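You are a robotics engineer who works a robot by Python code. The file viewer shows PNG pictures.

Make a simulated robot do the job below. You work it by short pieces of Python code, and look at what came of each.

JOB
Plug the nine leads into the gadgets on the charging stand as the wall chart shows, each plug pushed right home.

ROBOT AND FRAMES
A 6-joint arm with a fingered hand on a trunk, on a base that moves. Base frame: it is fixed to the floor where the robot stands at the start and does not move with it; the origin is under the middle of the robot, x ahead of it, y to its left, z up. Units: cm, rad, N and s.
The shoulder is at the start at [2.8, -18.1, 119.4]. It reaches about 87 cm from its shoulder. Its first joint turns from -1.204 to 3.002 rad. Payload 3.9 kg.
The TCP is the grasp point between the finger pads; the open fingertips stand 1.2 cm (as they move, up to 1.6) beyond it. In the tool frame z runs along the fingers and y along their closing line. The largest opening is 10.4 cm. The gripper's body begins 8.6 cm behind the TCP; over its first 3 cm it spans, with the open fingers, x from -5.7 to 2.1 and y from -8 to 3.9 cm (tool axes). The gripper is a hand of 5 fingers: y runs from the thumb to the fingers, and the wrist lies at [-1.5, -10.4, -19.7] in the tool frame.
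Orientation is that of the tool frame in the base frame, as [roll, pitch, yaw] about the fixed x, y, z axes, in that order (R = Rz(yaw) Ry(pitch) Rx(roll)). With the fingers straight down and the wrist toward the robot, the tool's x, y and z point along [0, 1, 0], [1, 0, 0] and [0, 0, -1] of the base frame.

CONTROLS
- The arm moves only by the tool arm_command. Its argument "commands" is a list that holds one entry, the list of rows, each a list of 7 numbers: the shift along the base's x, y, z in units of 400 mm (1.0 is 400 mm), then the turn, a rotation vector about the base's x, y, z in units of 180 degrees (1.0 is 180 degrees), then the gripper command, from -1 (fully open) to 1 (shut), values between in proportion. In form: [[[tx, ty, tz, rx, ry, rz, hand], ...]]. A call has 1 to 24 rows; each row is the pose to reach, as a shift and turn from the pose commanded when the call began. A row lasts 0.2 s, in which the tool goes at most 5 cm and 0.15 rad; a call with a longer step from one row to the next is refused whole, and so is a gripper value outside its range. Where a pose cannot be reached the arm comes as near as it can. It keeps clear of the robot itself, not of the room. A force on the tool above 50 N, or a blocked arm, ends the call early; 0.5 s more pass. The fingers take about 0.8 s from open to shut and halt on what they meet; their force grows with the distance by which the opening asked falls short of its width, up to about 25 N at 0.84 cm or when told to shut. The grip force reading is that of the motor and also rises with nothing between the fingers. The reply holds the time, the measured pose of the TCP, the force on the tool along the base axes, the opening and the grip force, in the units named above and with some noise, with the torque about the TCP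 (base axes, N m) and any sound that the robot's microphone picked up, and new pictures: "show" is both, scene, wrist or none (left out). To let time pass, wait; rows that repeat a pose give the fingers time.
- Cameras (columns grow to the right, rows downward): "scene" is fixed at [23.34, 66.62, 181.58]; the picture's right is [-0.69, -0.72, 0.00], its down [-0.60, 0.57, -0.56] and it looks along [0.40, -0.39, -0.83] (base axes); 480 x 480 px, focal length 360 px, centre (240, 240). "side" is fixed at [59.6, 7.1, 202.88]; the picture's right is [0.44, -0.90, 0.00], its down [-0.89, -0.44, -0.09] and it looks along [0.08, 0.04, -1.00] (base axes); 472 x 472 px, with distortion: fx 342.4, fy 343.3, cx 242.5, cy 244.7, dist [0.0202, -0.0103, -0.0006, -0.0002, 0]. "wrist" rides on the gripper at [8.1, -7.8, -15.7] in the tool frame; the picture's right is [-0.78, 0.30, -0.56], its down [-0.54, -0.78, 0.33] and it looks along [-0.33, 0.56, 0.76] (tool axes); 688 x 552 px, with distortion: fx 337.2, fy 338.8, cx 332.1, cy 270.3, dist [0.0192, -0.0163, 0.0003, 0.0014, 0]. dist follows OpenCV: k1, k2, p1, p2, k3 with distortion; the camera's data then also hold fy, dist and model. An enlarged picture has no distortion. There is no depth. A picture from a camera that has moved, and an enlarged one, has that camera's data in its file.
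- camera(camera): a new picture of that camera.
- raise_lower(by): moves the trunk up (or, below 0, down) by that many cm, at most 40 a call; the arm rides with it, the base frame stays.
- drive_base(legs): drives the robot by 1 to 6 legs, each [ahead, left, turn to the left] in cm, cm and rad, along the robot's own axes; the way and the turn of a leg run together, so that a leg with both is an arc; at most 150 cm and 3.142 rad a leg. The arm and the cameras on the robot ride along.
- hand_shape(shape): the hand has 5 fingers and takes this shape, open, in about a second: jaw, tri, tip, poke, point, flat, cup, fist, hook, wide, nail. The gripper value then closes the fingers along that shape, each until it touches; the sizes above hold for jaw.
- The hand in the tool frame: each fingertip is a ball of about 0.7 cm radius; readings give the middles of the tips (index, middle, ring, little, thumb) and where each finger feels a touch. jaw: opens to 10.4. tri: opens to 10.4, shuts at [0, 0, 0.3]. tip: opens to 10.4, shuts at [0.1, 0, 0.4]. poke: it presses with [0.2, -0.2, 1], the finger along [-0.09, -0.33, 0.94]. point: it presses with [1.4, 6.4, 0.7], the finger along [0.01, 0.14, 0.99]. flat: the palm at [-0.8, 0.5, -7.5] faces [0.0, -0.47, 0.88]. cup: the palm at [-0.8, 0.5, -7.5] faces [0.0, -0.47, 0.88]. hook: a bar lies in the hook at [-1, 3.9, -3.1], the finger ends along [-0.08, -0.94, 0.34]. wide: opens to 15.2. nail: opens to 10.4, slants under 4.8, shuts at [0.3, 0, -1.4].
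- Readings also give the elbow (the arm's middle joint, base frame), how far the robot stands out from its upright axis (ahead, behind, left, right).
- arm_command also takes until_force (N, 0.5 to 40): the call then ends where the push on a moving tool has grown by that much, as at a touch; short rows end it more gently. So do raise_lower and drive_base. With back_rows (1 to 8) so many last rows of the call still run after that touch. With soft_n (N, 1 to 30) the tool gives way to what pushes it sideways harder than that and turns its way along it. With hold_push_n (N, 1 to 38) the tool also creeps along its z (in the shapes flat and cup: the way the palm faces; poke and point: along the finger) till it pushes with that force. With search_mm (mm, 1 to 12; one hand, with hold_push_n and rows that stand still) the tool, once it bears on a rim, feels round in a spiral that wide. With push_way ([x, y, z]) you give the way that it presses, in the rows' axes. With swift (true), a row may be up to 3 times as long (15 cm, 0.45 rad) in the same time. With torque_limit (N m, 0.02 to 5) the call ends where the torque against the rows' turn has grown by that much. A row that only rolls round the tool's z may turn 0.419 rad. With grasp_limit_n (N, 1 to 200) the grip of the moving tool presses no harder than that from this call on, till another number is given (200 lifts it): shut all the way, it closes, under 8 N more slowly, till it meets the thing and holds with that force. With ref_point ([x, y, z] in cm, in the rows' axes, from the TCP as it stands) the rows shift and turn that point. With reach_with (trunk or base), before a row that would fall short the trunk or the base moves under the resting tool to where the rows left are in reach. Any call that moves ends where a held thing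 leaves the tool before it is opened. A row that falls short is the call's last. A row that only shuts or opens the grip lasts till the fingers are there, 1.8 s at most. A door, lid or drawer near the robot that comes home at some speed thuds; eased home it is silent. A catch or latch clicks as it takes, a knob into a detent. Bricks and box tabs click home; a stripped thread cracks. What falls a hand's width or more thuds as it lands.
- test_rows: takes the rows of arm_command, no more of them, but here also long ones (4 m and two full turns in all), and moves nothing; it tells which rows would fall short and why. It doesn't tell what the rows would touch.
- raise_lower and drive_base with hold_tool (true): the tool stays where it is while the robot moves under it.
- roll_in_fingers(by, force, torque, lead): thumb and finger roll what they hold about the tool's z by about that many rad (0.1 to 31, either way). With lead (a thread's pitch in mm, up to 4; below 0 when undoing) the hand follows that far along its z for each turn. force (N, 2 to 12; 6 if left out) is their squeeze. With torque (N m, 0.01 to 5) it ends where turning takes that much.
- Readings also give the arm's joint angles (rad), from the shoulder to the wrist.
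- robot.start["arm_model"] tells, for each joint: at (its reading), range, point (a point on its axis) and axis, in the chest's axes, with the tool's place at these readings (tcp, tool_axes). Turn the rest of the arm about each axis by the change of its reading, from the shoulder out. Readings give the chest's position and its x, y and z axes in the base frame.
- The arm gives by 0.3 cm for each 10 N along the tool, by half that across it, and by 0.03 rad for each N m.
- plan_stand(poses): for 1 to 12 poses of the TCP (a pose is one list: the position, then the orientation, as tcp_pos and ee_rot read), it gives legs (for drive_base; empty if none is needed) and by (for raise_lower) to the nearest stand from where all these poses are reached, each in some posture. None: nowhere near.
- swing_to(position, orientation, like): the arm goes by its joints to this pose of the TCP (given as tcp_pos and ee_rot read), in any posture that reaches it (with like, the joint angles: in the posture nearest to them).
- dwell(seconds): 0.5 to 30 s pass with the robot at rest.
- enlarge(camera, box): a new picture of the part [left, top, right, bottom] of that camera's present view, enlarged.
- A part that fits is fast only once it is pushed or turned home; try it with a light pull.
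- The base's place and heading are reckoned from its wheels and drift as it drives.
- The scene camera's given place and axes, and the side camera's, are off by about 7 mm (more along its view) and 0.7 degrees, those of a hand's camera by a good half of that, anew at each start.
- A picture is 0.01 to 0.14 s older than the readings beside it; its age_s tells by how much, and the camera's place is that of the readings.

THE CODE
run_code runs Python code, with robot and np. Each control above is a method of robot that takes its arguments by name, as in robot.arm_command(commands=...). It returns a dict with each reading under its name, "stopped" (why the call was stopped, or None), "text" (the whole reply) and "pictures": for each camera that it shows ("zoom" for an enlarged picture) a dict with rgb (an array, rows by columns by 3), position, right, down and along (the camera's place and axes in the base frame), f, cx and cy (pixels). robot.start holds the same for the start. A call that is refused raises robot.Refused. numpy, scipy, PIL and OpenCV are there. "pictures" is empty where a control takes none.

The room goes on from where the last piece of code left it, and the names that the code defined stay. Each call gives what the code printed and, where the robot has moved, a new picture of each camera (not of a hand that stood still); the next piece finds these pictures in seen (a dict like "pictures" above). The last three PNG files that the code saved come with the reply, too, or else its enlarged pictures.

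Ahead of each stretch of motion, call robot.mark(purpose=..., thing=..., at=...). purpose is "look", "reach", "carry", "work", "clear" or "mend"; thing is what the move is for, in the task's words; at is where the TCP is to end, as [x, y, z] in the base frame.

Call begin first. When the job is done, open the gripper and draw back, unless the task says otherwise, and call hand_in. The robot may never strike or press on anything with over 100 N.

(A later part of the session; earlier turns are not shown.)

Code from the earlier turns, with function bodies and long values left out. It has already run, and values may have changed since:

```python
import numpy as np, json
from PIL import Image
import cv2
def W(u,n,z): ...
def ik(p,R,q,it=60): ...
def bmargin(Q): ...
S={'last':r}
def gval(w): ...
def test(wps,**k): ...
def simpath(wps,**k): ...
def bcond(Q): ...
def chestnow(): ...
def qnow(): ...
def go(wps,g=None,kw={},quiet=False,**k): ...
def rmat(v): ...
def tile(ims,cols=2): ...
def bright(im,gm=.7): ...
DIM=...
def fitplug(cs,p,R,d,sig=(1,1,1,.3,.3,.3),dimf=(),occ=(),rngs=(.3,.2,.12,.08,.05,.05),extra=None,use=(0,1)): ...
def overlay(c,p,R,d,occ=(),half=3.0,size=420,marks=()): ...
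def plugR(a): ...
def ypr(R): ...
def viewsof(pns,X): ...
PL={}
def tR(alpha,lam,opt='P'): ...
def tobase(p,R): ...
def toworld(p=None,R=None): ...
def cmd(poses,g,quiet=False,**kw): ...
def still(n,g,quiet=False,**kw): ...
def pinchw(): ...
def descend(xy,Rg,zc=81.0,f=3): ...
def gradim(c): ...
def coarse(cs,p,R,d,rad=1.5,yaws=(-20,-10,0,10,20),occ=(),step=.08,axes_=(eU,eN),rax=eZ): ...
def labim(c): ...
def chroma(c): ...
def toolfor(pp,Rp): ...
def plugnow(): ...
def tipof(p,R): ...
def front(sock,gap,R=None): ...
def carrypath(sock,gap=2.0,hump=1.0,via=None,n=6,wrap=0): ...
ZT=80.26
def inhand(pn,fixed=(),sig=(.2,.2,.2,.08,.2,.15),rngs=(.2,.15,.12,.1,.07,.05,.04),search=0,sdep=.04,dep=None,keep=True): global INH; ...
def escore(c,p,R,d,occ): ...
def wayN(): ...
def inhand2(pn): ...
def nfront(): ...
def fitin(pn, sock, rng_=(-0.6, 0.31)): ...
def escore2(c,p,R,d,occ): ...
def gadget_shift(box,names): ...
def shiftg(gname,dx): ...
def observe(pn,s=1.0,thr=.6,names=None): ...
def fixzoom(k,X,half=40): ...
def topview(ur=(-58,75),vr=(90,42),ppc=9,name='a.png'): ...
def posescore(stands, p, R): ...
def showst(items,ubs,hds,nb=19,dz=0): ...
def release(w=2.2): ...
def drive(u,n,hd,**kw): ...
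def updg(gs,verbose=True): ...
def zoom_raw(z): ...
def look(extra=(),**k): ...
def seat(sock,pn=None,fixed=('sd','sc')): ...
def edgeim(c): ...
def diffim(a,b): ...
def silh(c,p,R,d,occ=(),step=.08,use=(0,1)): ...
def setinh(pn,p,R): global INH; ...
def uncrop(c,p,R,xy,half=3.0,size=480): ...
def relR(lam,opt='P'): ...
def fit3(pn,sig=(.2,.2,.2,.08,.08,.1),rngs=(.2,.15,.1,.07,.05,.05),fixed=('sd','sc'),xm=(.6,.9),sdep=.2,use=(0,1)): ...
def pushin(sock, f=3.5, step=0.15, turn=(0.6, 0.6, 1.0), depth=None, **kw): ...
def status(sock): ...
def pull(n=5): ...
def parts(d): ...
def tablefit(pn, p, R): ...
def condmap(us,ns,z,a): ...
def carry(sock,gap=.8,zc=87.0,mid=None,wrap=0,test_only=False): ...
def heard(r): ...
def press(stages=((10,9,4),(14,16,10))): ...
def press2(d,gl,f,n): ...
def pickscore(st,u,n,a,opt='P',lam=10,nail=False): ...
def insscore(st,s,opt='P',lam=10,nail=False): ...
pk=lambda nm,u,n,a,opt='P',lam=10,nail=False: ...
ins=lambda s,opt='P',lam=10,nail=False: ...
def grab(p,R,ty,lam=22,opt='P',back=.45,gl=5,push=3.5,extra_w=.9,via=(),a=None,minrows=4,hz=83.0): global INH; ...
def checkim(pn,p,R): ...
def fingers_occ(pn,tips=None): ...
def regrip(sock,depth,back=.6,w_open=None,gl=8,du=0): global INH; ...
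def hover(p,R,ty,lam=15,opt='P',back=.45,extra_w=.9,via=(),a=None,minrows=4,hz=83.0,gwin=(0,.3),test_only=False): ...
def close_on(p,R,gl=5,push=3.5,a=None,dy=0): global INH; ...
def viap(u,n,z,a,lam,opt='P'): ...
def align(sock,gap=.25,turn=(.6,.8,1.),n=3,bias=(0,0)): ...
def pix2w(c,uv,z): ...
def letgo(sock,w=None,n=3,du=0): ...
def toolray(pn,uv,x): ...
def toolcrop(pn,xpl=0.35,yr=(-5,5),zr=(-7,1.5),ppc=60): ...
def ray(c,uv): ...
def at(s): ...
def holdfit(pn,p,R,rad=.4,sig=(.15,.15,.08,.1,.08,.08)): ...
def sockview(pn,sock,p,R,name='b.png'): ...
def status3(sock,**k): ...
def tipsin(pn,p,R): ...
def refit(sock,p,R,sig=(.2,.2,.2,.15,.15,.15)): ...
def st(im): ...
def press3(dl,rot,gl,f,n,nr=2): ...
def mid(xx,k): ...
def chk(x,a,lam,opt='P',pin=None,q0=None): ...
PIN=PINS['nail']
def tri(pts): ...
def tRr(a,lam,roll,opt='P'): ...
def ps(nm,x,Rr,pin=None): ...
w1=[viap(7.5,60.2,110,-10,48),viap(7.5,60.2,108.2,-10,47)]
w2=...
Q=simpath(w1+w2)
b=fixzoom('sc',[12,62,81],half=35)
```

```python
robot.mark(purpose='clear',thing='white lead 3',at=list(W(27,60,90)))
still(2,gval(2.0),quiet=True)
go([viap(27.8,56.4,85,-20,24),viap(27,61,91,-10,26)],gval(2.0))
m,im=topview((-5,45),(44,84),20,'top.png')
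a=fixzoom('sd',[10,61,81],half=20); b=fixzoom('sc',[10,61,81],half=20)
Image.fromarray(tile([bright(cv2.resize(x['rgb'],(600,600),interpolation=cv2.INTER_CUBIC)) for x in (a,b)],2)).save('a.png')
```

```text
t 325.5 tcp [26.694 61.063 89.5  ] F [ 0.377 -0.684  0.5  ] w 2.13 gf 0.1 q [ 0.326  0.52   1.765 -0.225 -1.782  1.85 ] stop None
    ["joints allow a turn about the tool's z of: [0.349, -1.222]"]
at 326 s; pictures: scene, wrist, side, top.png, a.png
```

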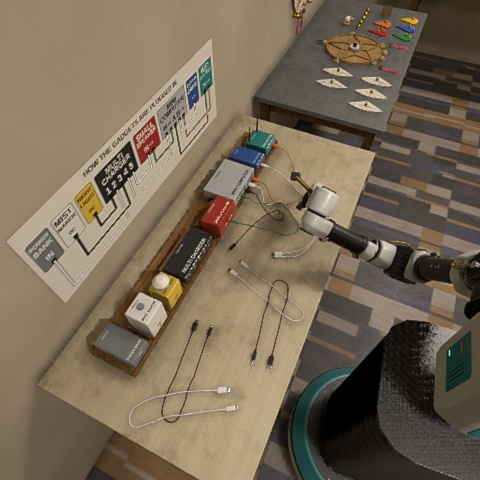

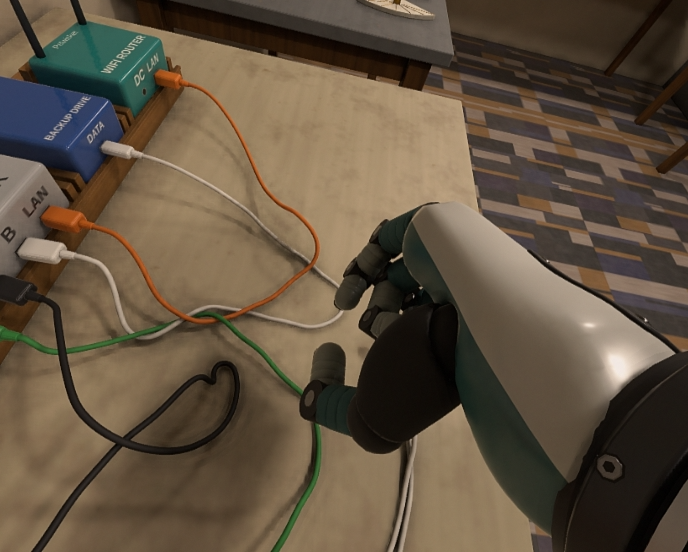

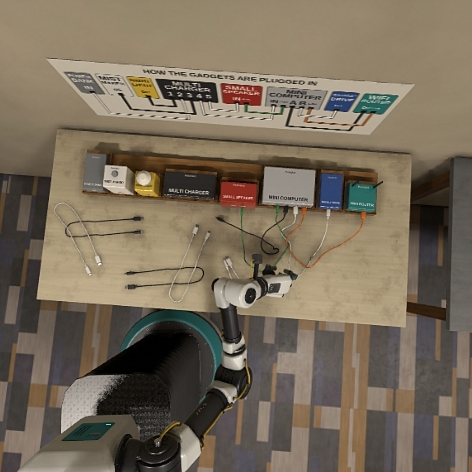

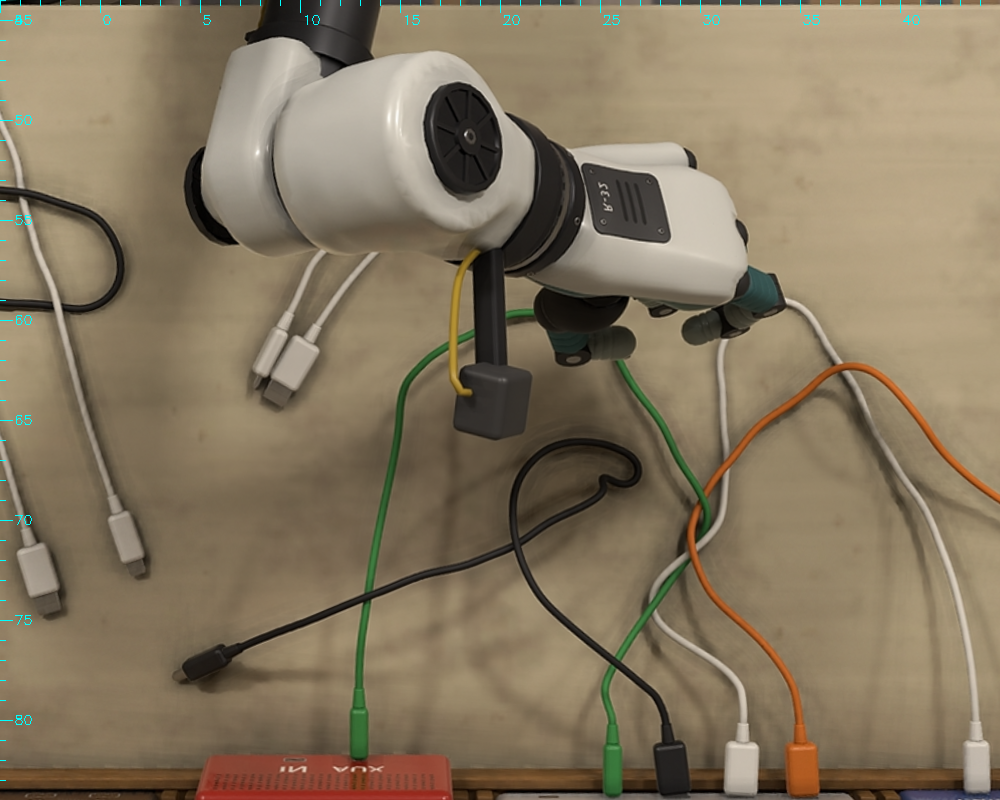

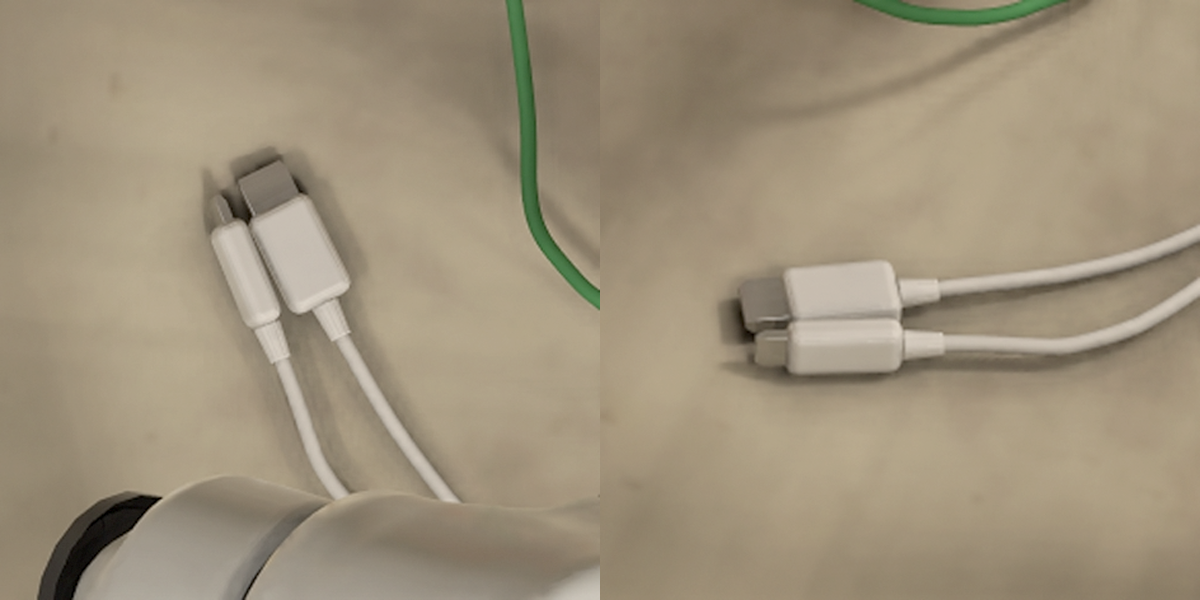

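```python
cs=[fixzoom('sd',[5.3,77,81],half=20),fixzoom('sc',[5.3,77,81],half=20)]; d=DIM['D']; best=[]
for pit in (0,8,16):
  for roll in (0,30,45,-30):
    R=plugR(63)@rmat(np.array([0,np.radians(pit),0]))@rmat(np.array([np.radians(roll),0,0])); p=np.array([5.3,77,ZT+.52+.025*pit+.1*(roll!=0)])
    p,R=coarse(cs,p,R,d,.4,(-6,0,6),step=.08)
    p,R,_,inf=fitplug(cs,p,R,d,sig=(.2,.2,.2,.2,.15,.15),rngs=(.15,.1,.08,.05),use=(0,1,2)); best.append((sum(escore2(k,p,R,d,()) for k in cs),p,R,inf['inl']))
best.sort(key=lambda a:-a[0])
for b in best[:5]: print(round(b[0],2),b[1],ypr(b[2]),b[3])
_,p,R,_=best[0]; PL['B3D']=(p,R)
Image.fromarray(tile([bright(overlay(k,p,R,d,size=500,half=3)) for k in cs],2)).save('a.png')
ubs=list(range(-14,2,1)); hds=[9,12,15,18]
items=[ps('RDC r-22',[52.1,81.2,84.3],tRr(0,18,-22)),ps('Dpick',[5.7,76.7,81],tR(63,12)),ps('PBB',[31.5,80,84.3],tR(0,25)),ps('SP a20',[10,80.5,85.3],tR(20,30)),ps('SP a0',[10,79,85.3],tR(0,30))]
showst(items,ubs,hds,nb=19.3)
```

```text
5.73 [ 5.451 77.03  81.373] [ 67.8 -18.3  45. ] [0.18, 0.65]
5.73 [ 5.558 77.077 81.209] [ 69.2 -15.3  -4.3] [0.24, 0.67]
5.72 [ 5.458 77.032 81.364] [ 68.1 -17.8  45.4] [0.2, 0.68]
5.68 [ 5.594 77.098 81.145] [ 68.1 -16.3  -4.6] [0.3, 0.62]
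5.68 [ 5.669 77.157 80.98 ] [ 69.9 -13.1 -44.8] [0.29, 0.61]
ub -14 .. 1 nb 19.3 dz 0
    RDC r-22         Dpick            PBB              SP a20           SP a0           
  9 ...0123344556667 9988766554332211 9999999999999999 9887665544332221 7665544333221110
 12 ..01234455667777 9999887665544332 9999999999999998 9998877665544332 8877665544332221
 15 .123345566677778 9999999877655443 8899999999888888 9999998876655443 8888776655443332
 18 1234455666677777 9999999998776654 7778888988887777 9999999988776655 7777777776655443
at 326 s; pictures: a.png
```

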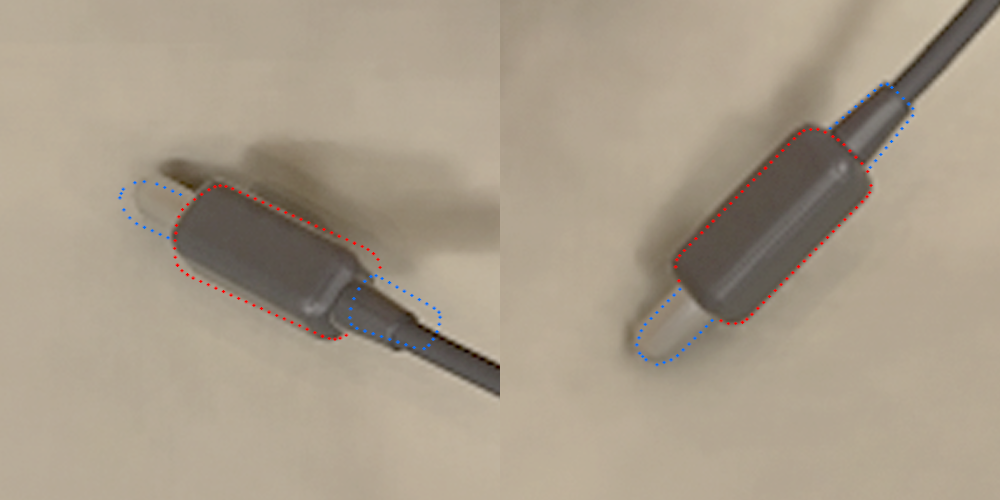

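```python
robot.mark(purpose='mend',thing='speaker, to push it back into its bay',at=list(W(9.6,78,85)))
drive(-7,19.2,15)
print(pinchw())
wps=[viap(20,73,92,0,28),viap(9.8,77.3,87.6,0,30)]
Q=simpath(wps); print(bcond(Q).max())
go(wps,1.0,kw=dict(grasp_limit_n=10),gwin=(0,.5))
pn=look(extra=[[5.4,77,81.3]]); print(pinchw())
```

```text
base [-6.806 18.395] hd 15.2 None [7.900639526736026, -13.379835042205544, 0.15299938779914946]
[30.165 77.546 90.844]
rows 7 err 0.0001 margin 0.13 min|j6| 1.62 maxstep 0.15 end [ 0.412 -0.132  1.618 -0.883 -1.618  1.826]
-0.32234444471661544
t 329.2 tcp [ 9.488 77.485 86.24 ] F [ 0.979  0.584 -0.3  ] w 0.0 gf 7.3 q [ 0.408 -0.136  1.628 -0.892 -1.62   1.822] stop None
    ["joints allow a turn about the tool's z of: [0.524, -0.349]"]
w98 n 17 jit [ 0.21   0.003  0.005 -0.001  0.    -0.003] tool [10.073 77.702 86.222]
stand [ 0.572 -0.034 -0.007  0.001 -0.    -0.011] 17 jit [ 0.002 -0.001  0.003 -0.001  0.    -0.   ]
[ 9.916 77.191 87.867]
at 329 s; pictures: scene, wrist, side, 1331_zoom.png, 1332_zoom.png, 1333_zoom.png
```

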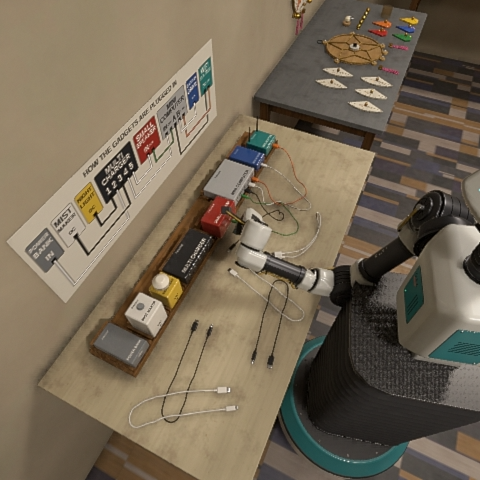

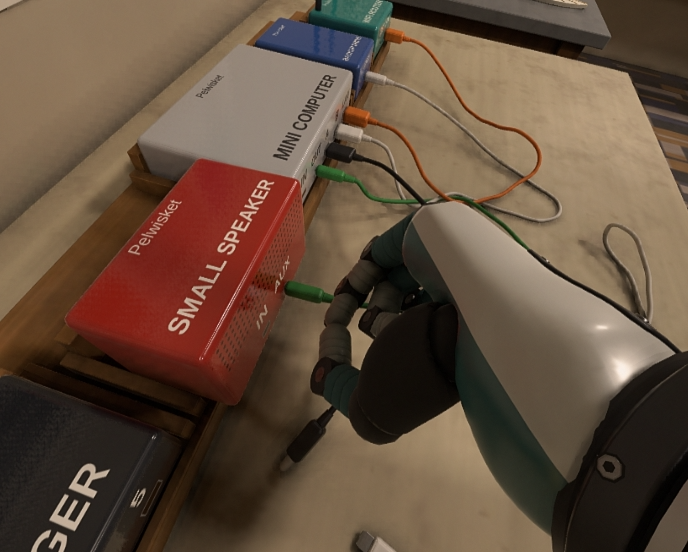

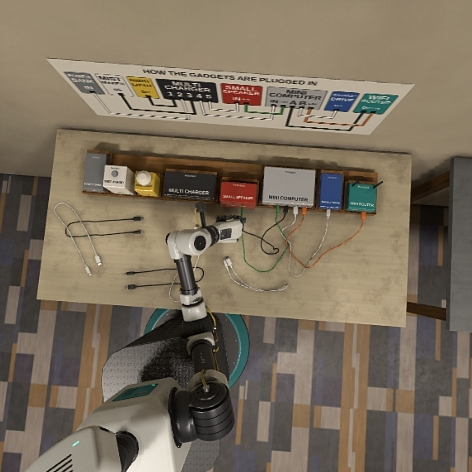

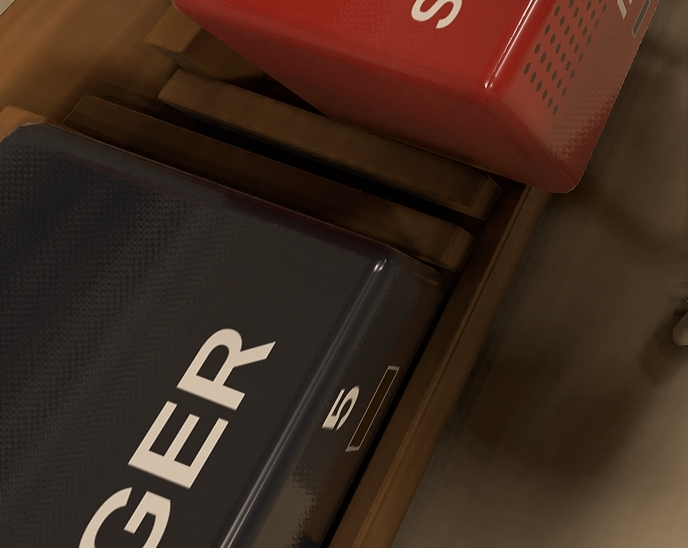

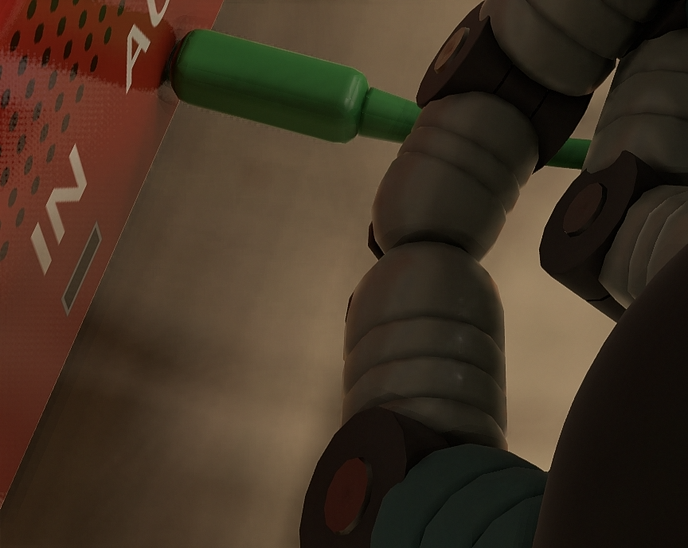

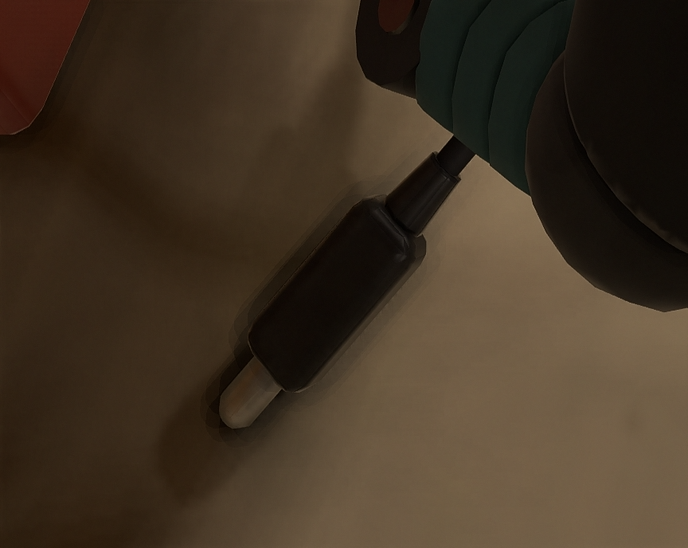

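```python
robot.mark(purpose='mend',thing='speaker, pushed back into its bay',at=list(W(9.7,83,84)))
go([viap(9.7,78.6,86.0,0,30),viap(9.7,79.9,85.6,0,30)],1.0,vmax=1.5,quiet=True)
poses=[viap(9.7,n_,85.6-.25*max(0,(n_-81.2)/1.6),0,30) for n_ in np.arange(80.15,83.01,.25)]
r=cmd(poses,1.0,until_force=12); print(pinchw(),heard(r))
updg(['SP'])
a=fixzoom('sd',[11,84,86],half=28); b=fixzoom('sc',[11,84,86],half=28)
Image.fromarray(tile([bright(cv2.resize(x['rgb'],(600,600),interpolation=cv2.INTER_CUBIC)) for x in (a,b)],2)).save('a.png')
```

```text
t 333.2 tcp [ 9.074 82.638 83.37 ] F [ -0.469 -10.552  -0.4  ] w 0.0 gf 9.8 q [ 0.534 -0.08   1.347 -0.824 -1.531  1.946] stop None
    ['touch: [[0.58, -0.15, -0.95], -, -, -, -]', "joints allow a turn about the tool's z of: [1.222, -4.363]"]
[ 9.573 82.363 85.005] []
SP shift [0.098 0.093] turn -0.02 deg 3
at 333 s; pictures: scene, wrist, side, a.png
```

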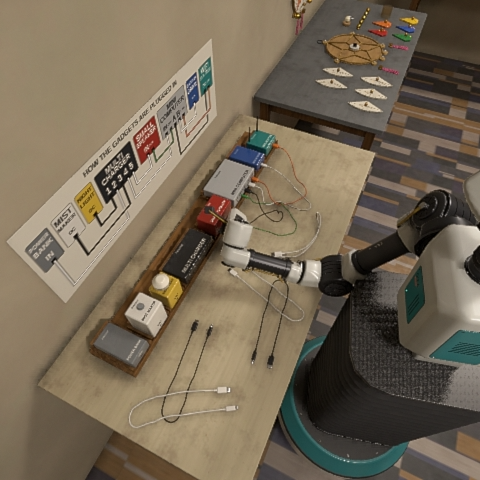

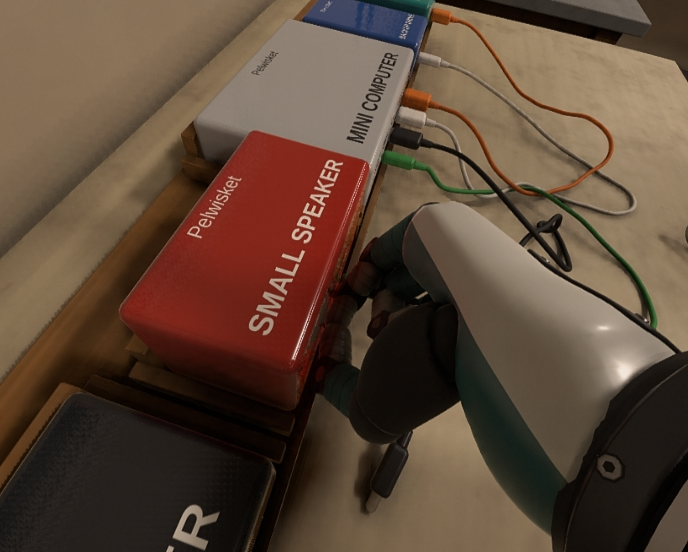

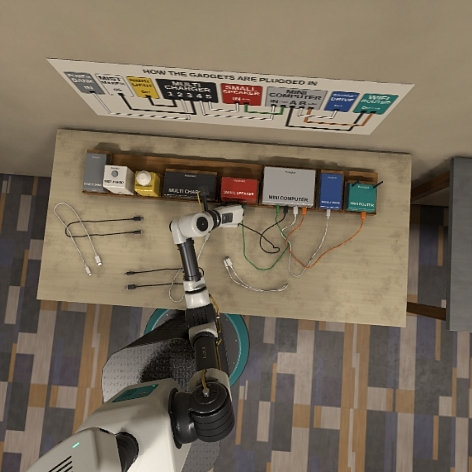

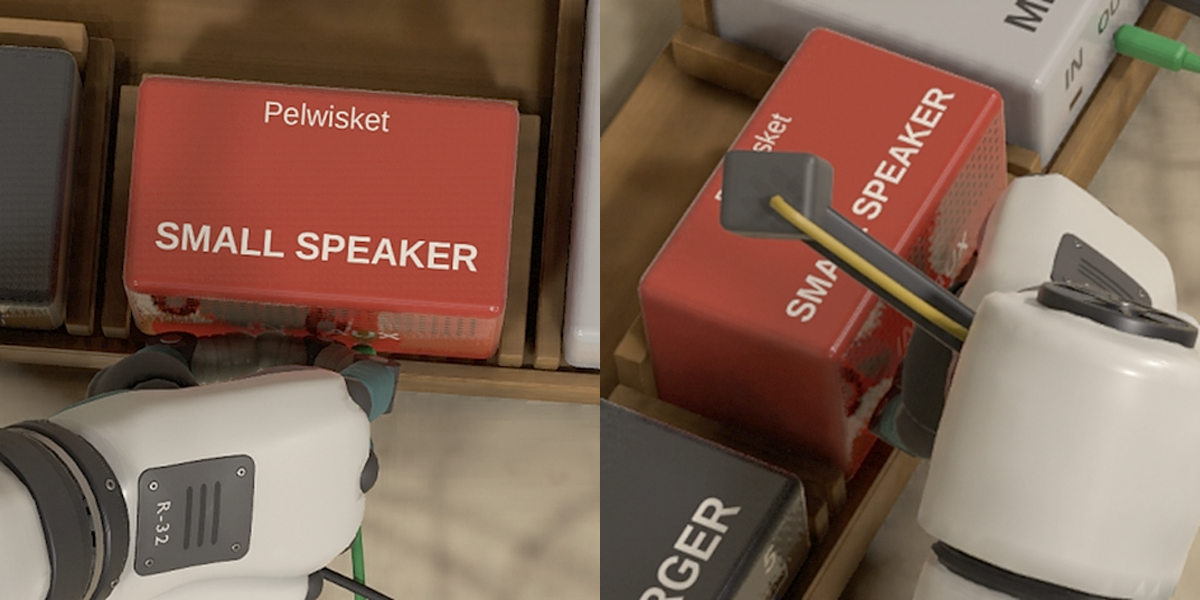

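```python
names=['note','gval','tR','tRr','plugR','ypr','rmat','rv','tobase','toworld','pinchw','toolfor','plugnow','tipof','front','viap','go','test','simpath','bcond','chk','cmd','still','release','letgo','drive','look','updg','fixzoom','viewsof','topview','ontable','coarse','fitplug','escore2','fingers_occ','overlay','tile','bright','zoom','diffim','pix2w','ray','tri','hover','close_on','descend','tablefit','holdfit','carry','fit3','checkim','align','sockview','pushin','status','refit','tipsin','regrip','press2','press3','pull','seat','showst','pk','ins','ps','setsock']
topview(ur=(-50,66),vr=(92,42),ppc=11)
```

```text
at 333 s; pictures: a.png
```

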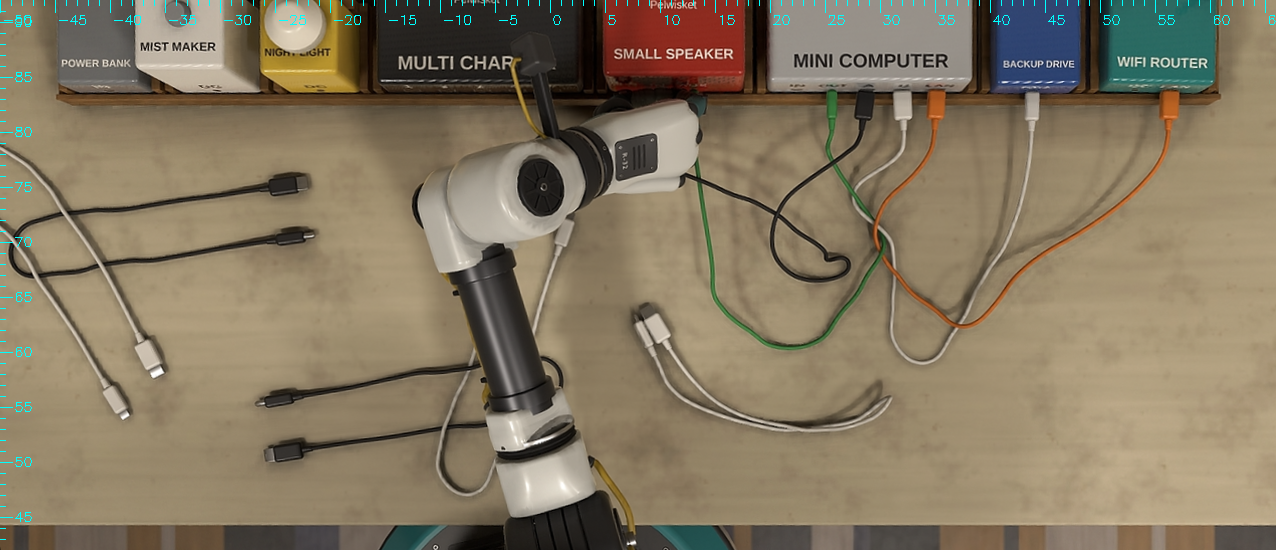

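```python
pw=robot.camera(camera='wrist')['pictures']['wrist']
a=fixzoom('sc',[7,77,81],half=40)
Image.fromarray(tile([bright(pw['rgb']),bright(cv2.resize(a['rgb'],(688,552)))],2)).save('a.png')
print(toworld()[0],pinchw(),qnow())
```

```text
[ 9.717 82.864 83.356] [ 9.573 82.363 85.005] [ 0.534 -0.08   0.     1.347 -0.824 -1.531  1.946]
at 333 s; pictures: a.png
```

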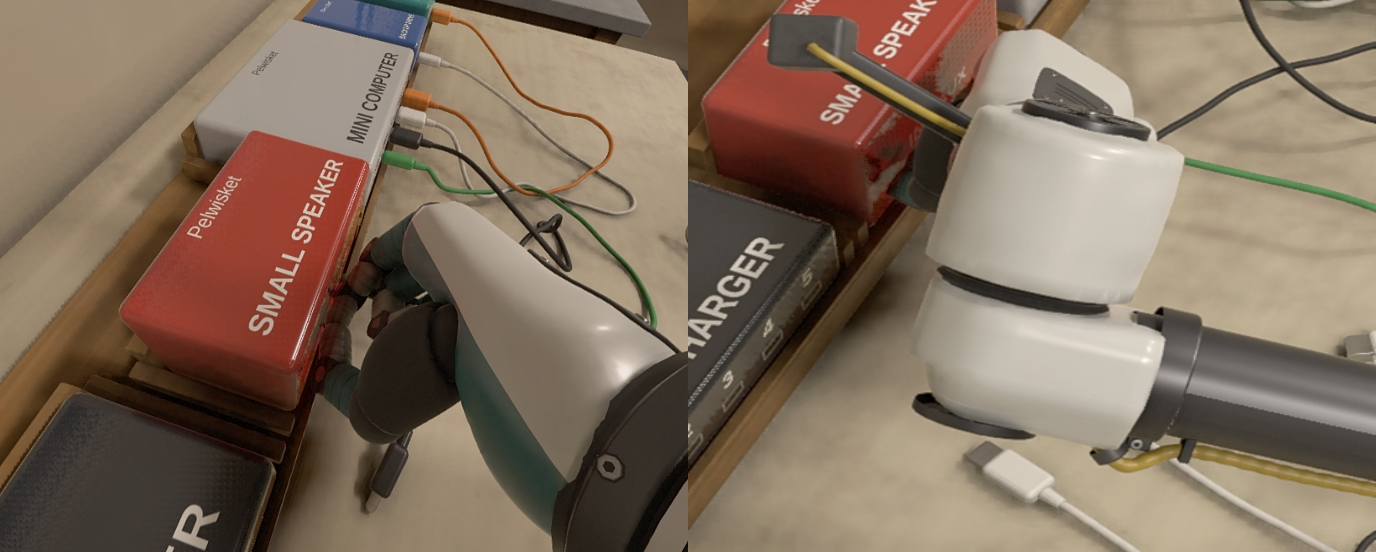

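```python
pn=look(extra=[[5.4,77,81.2]],pinch=False)
cs=viewsof([pn],[5.4,77,81.2]); c=cs[0]
print(PL['B3D'])
best=[]
for pit in (15,25,35):
    R0=plugR(65)@rmat(np.radians([0,pit,0]))
    p0=np.array([5.4,77.0,ZT+.3+2.2*np.sin(np.radians(pit))])
    p,R=coarse(cs,p0,R0,DIM['D'],1.5,(-20,-10,0,10,20))
    p,R,d,inf=fitplug(cs,p,R,DIM['D'],sig=(.3,.3,.1,.1,.1,.15),rngs=(.15,.1,.08,.05,.05),use=(0,1,2))
    e=escore2(c,p,R,d,()); print(pit,p,ypr(R),inf['inl'],e,'tip',p+R[:,0]*2.2); best.append((e,p,R))
e,p,R=max(best,key=lambda a:a[0])
Image.fromarray(overlay(c,p,R,DIM['D'],size=700,half=4)).save('a.png')
```

```text
w99 n 10 jit [ 0.049 -0.055  0.093  0.001 -0.001  0.   ] tool [ 9.881 82.993 83.469]
(array([ 5.451, 77.03 , 81.373]), array([[-0.879, -0.473,  0.061],
       [ 0.359, -0.571,  0.738],
       [-0.315,  0.671,  0.672]]))
15 [ 4.901 77.681 81.087] [ 75.1 -18.5  -4.9] [0.65] 3.0406651496887207 tip [ 2.885 78.217 80.388]
25 [ 4.857 77.769 81.498] [ 76.  -22.6   1. ] [0.63] 2.993107318878174 tip [ 2.887 78.262 80.652]
35 [ 4.829 77.835 81.809] [ 76.6 -25.2   4.1] [0.58] 2.904695987701416 tip [ 2.893 78.297 80.871]
at 333 s; pictures: a.png
```

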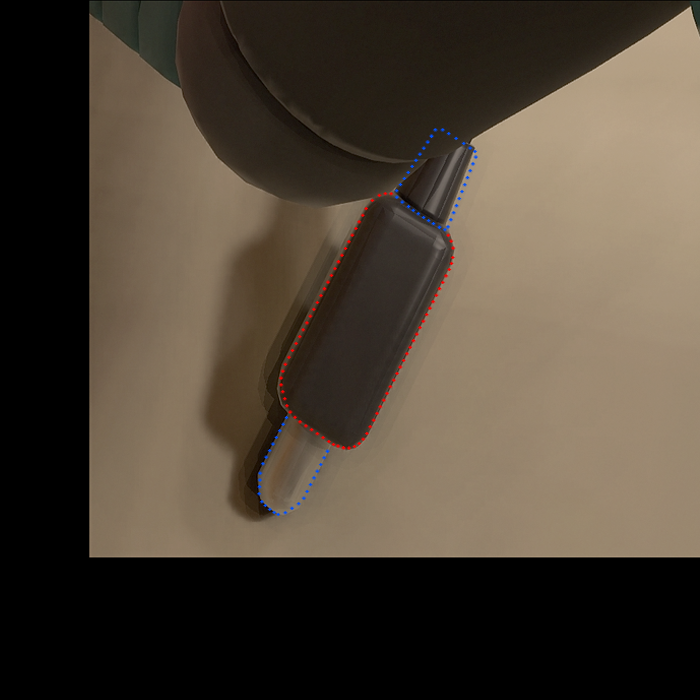

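```python
pD,RD=best[0][1]+[0,0,.2],best[0][2]
def viaR(x,Rg): return tobase(np.array(x,float)-Rg@PIN,Rg)
Rg=tRr(73,2,-12); x=pD-RD[:,0]*.5
hov=x-Rg[:,2]*2.6
wps=[viap(9.5,80.9,85.7,0,29),viaR([8.3,78.6,86.6],tRr(25,18,-4)),viaR([6.2,77.0,85.6],tRr(60,6,-10)),viaR(hov,Rg)]
Q=simpath(wps); print(bcond(Q).max(),test(wps),hov)
# the whole job from here: carry to RDC
for a,xx in ((73,x),(50,[16,74,88]),(20,[36,73,90]),(0,[52.1,78,85]),(0,[52.1,81.5,84.4])):
    Rr=tRr(a,2 if a==73 else 18,-12 if a else -22); p_,R_=viaR(xx,Rr); c,Rc=chestnow(); q,e=ik(Rc.T@(p_-c),Rc.T@R_,qnow()); print(a,xx,e,bmargin(q[None]).min(),bcond(q)[0],q)
```

```text
rows 11 err 0.0000 margin 0.30 min|j6| 1.21 maxstep 0.17 end [ 0.254 -0.087  1.788 -0.483 -1.214  0.528]
-0.4160060420112175 every row is in reach
fingertips at the last pose, as now bent (base frame): [[74.1, 23.8, 83.8], [72.7, 22.3, 87.9], [72.6, 20.6, 88.6], [72.6, 19.3, 89.0], [73.1, 23.5, 83.7]] [ 5.288 77.017 83.987]
73 [ 5.36  77.56  81.446] 5.2967893154392245e-05 0.3277818812963822 -0.4108645183917207 [ 0.241 -0.074  0.     1.713 -0.487 -1.136  0.574]
50 [16, 74, 88] 8.39368898645596e-07 0.4725736572752619 -0.3438608353159819 [ 0.077  0.268  0.     2.041 -0.291 -1.342  1.086]
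20 [36, 73, 90] 3.3396632857263275e-05 0.5196497518159562 -0.15605343642587127 [-0.124  0.945  0.     1.928  0.027 -1.487  1.865]
0 [52.1, 78, 85] 2.7436988711022718e-05 0.8082624341343869 -0.27944166086769084 [ 0.319  0.738  0.     1.074 -0.361 -1.199  1.833]
0 [52.1, 81.5, 84.4] 7.778522838216602e-05 0.7773561437183519 -0.22727530017299474 [ 0.524  0.665  0.     0.812 -0.491 -1.077  1.817]
at 333 s; pictures: scene, wrist, side
```

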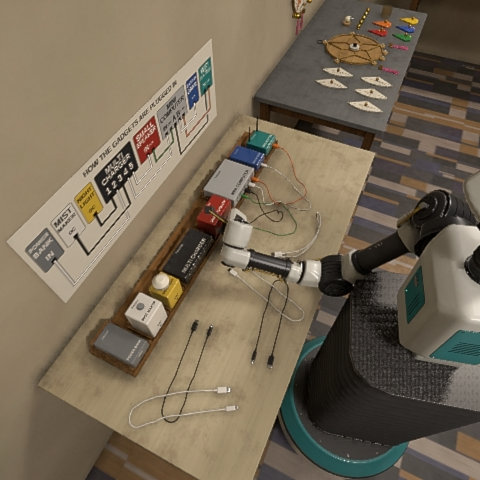

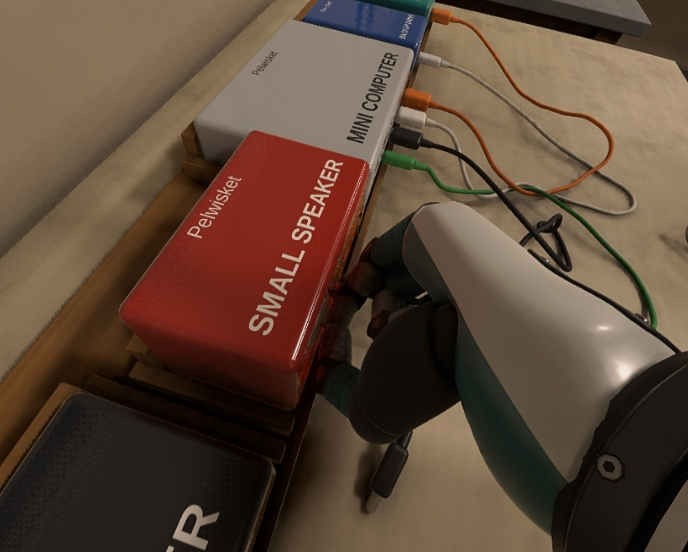

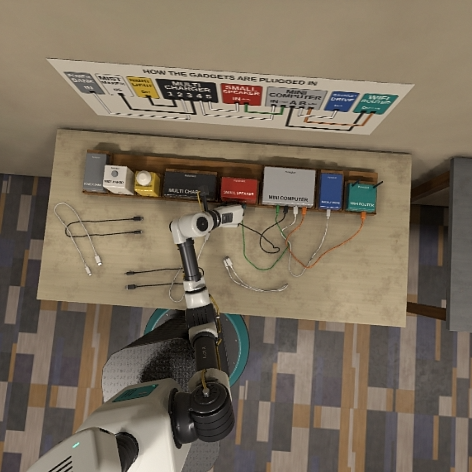

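```python
robot.mark(purpose='reach',thing='black lead, barrel plug (for the router)',at=list(wps[-1][0]))
S['ty']='D'; S['opt']='P'
r=go(wps,gval(2.0),gwin=(.35,.8))
pn=look(extra=[pD]); cs=viewsof([pn],pD); c=cs[0]; occ=fingers_occ(pn)
fx=[fixzoom('sd',pD),fixzoom('sc',pD)]
p,R=coarse([c],pD,RD,DIM['D'],1.,(-8,0,8),occ=occ)
p,R,d,inf=fitplug([c],p,R,DIM['D'],sig=(.3,.3,.3,.15,.1,.15),occ=occ,rngs=(.15,.1,.08,.05,.05),use=(0,1,2)); print(p,ypr(R),inf['inl'],p+R[:,0]*2.2)
Image.fromarray(tile([overlay(k,p,R,DIM['D'],size=460,half=4) for k in [c]+fx],3)).save('a.png')
```

```text
t 335.9 tcp [ 5.001 77.594 82.38 ] F [-0.6    0.664 -1.   ] w 1.96 gf 0.1 q [ 0.265 -0.091  1.791 -0.48  -1.218  0.518] stop None
    ["joints allow a turn about the tool's z of: [0.349, -2.443]"]
w100 n 16 jit [ 0.15  -0.031  0.103  0.    -0.001  0.001] tool [ 5.649 77.799 82.355]
[ 4.693 77.543 81.57 ] [ 78.7 -16.8   4.9] [0.83] [ 2.627 77.954 80.934]
at 336 s; pictures: scene, wrist, side, a.png
```

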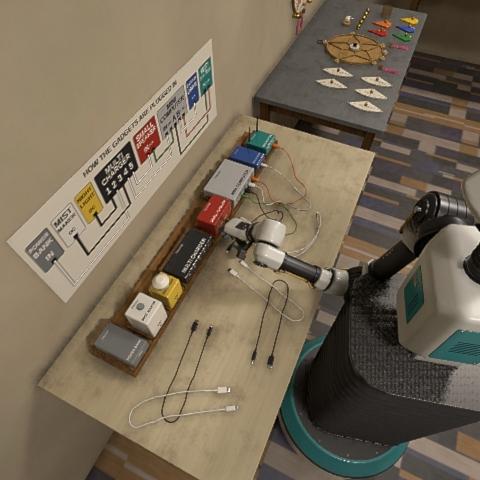

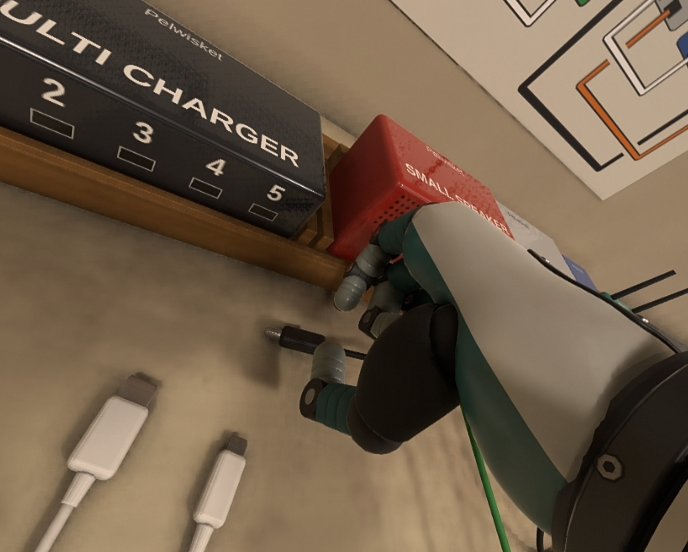

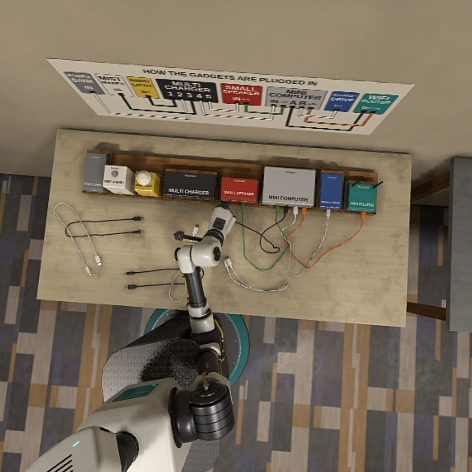

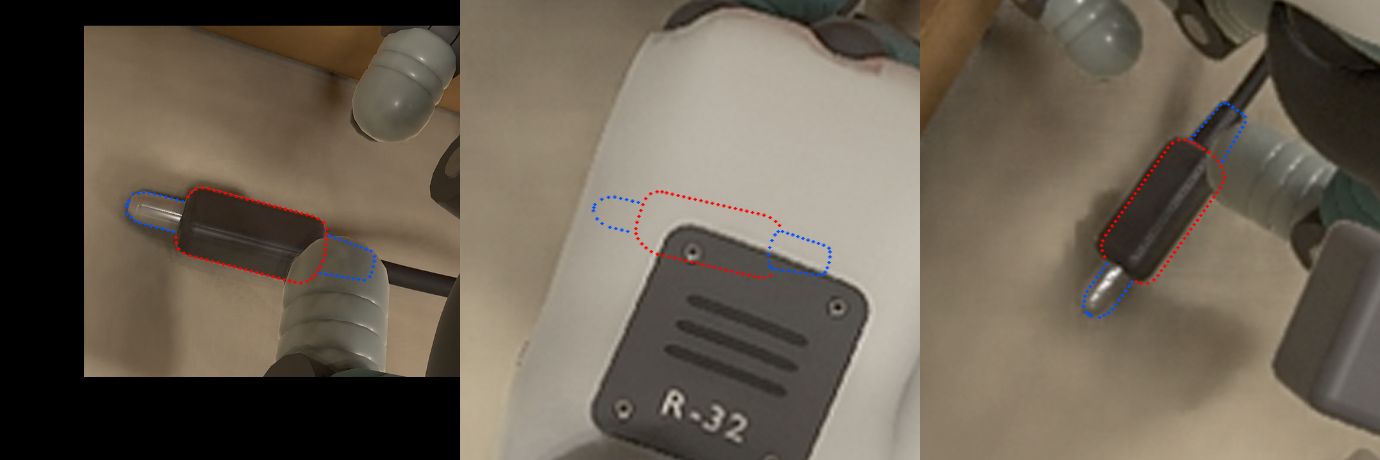

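```python
c99=viewsof(['w99'],pD)[0]
for cs_ in ([c,fx[1]],[c,c99],[c,c99,fx[1]]):
    p2,R2,d,inf=fitplug(cs_,p,R,DIM['D'],sig=(.4,.4,.4,.2,.15,.15),occ=occ,rngs=(.25,.15,.1,.08,.05,.05),use=(0,1,2)); print(p2,ypr(R2),inf['inl'],p2+R2[:,0]*2.2)
Image.fromarray(tile([overlay(k,p2,R2,DIM['D'],size=460,half=3) for k in [c,c99,fx[1]]],3)).save('a.png')
z=fixzoom('sd',[6,81,84],half=30); Image.fromarray(bright(z['rgb'])).save('b.png'); print(S['last']['fingertips'],pinchw())
```

```text
[ 4.676 77.506 81.639] [ 81.4 -12.3   4.5] [0.87, 0.45] [ 2.551 77.827 81.168]
[ 4.875 77.706 81.236] [ 76.2 -20.1  22.5] [0.73, 0.5] [ 2.868 78.198 80.48 ]
[ 4.862 77.662 81.296] [ 79.7 -13.9  -2.3] [0.82, 0.35, 0.43] [ 2.761 78.044 80.766]
[[0.28, 1.67, -1.29], [-0.84, -0.39, -4.72], [-2.49, -0.66, -5.49], [-3.55, -0.8, -6.25], [0.17, -1.76, -1.45]] [ 5.206 77.413 83.981]
at 336 s; pictures: a.png, b.png
```

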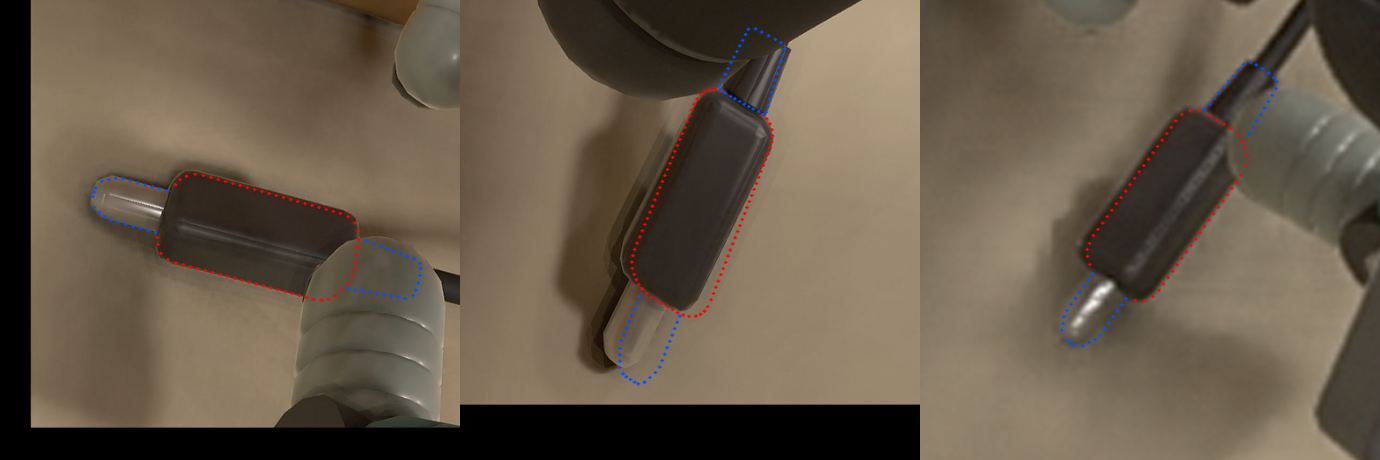

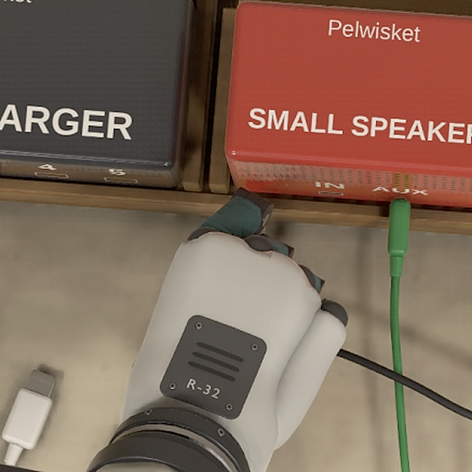

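```python
sc2=fixzoom('sc',pD,half=20); res=[]
for ro in (-30,-15,0,15,30,45):
  for p0_,pit in ((np.array([4.87,77.7,81.25]),20),(np.array([4.68,77.5,81.64]),12)):
    R0=plugR(78)@rmat(np.radians([0,pit,0]))@rmat(np.radians([ro,0,0]))
    cs_=[c,sc2]
    p2,R2,d,inf=fitplug(cs_,p0_,R0,DIM['D'],sig=(.5,.5,.5,.2,.15,.15),occ=occ,rngs=(.25,.15,.1,.08,.05,.05),use=(0,1,2))
    e=[escore2(k,p2,R2,d,occ if k is not c99 else ()) for k in (c,sc2,c99)]; print(ro,pit,p2,ypr(R2),inf['inl'],np.round(e,2),(p2+R2[:,0]*2.2)[2].round(2)); res.append((e[0]+e[1],p2,R2))
_,p2,R2=max(res,key=lambda a:a[0])
Image.fromarray(tile([overlay(k,p2,R2,DIM['D'],size=460,half=3) for k in [c,c99,sc2]],3)).save('a.png')
```

```text
-30 20 [ 4.716 77.59  81.567] [ 74.1 -26.4 -41.1] [0.6, 0.64] [2.82 3.46 1.56] 80.59
-30 12 [ 4.712 77.588 81.573] [ 74.4 -26.  -40.6] [0.54, 0.64] [2.83 3.45 1.55] 80.61
-15 20 [ 4.774 77.637 81.417] [ 76.3 -21.4  -3.6] [0.62, 0.63] [3.42 3.39 1.61] 80.61
-15 12 [ 4.772 77.636 81.421] [ 76.5 -21.2  -3.6] [0.6, 0.63] [3.43 3.39 1.56] 80.63
0 20 [ 4.78  77.642 81.405] [ 76.6 -20.8  -2.3] [0.62, 0.59] [3.46 3.38 1.63] 80.62
0 12 [ 4.763 77.602 81.452] [ 72.3 -26.2   0.6] [0.86, 0.49] [3.41 3.39 1.69] 80.48
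15 20 [ 4.797 77.651 81.384] [ 76.7 -20.6  -0.9] [0.77, 0.57] [3.49 3.38 1.76] 80.61
15 12 [ 4.858 77.681 81.269] [ 75.4 -20.9  -2. ] [0.69, 0.59] [3.55 3.37 1.87] 80.48
30 20 [ 4.872 77.723 81.255] [ 75.1 -23.2  11.4] [0.69, 0.6] [3.45 3.39 2.48] 80.39
30 12 [ 4.71  77.544 81.564] [ 73.  -25.5  10.9] [0.81, 0.41] [3.45 3.12 1.53] 80.62
45 20 [ 4.859 77.71  81.28 ] [ 75.1 -22.9  22.9] [0.69, 0.52] [3.53 3.4  2.71] 80.42
45 12 [ 4.69  77.531 81.591] [ 75.5 -21.7  24.8] [0.85, 0.37] [3.62 2.94 1.49] 80.78
at 336 s; pictures: a.png
```

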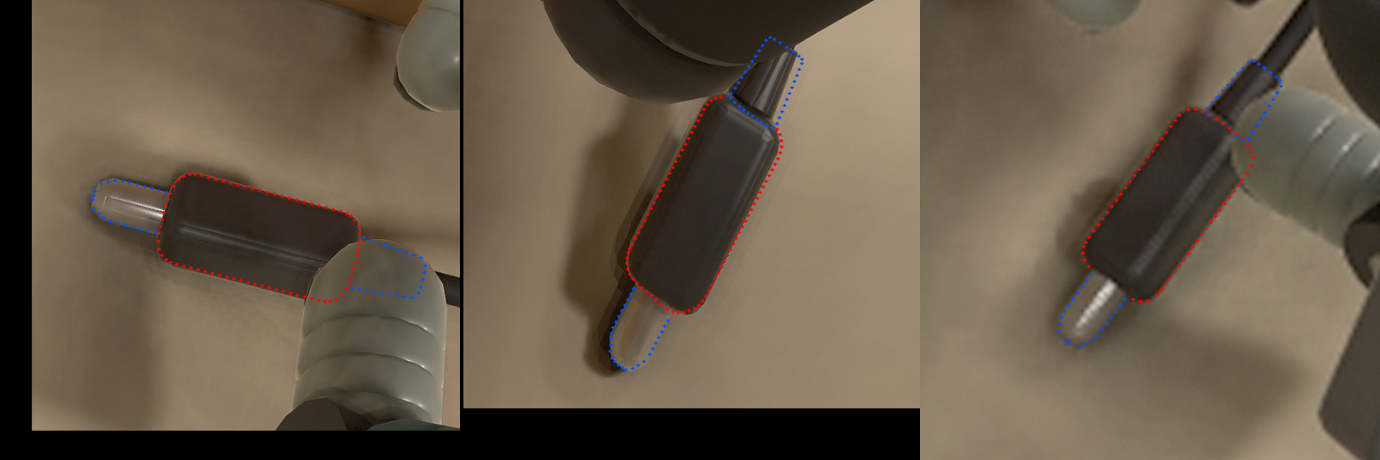

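```python
pD=np.array([4.85,77.69,81.29]); ims=[]
for ro in (0,12,24):
    RD=plugR(75.4)@rmat(np.radians([0,22,0]))@rmat(np.radians([ro,0,0]))
    mk=[pD+RD@np.array([x_,sy*.45,.45]) for x_ in (-.9,0,.9) for sy in (-1,1)]
    ims+= [bright(overlay(k,pD,RD,DIM['D'],size=400,half=2.2,marks=mk)) for k in (c,c99,sc2)]
Image.fromarray(tile(ims,3)).save('a.png')
```

```text
at 336 s; pictures: a.png
```

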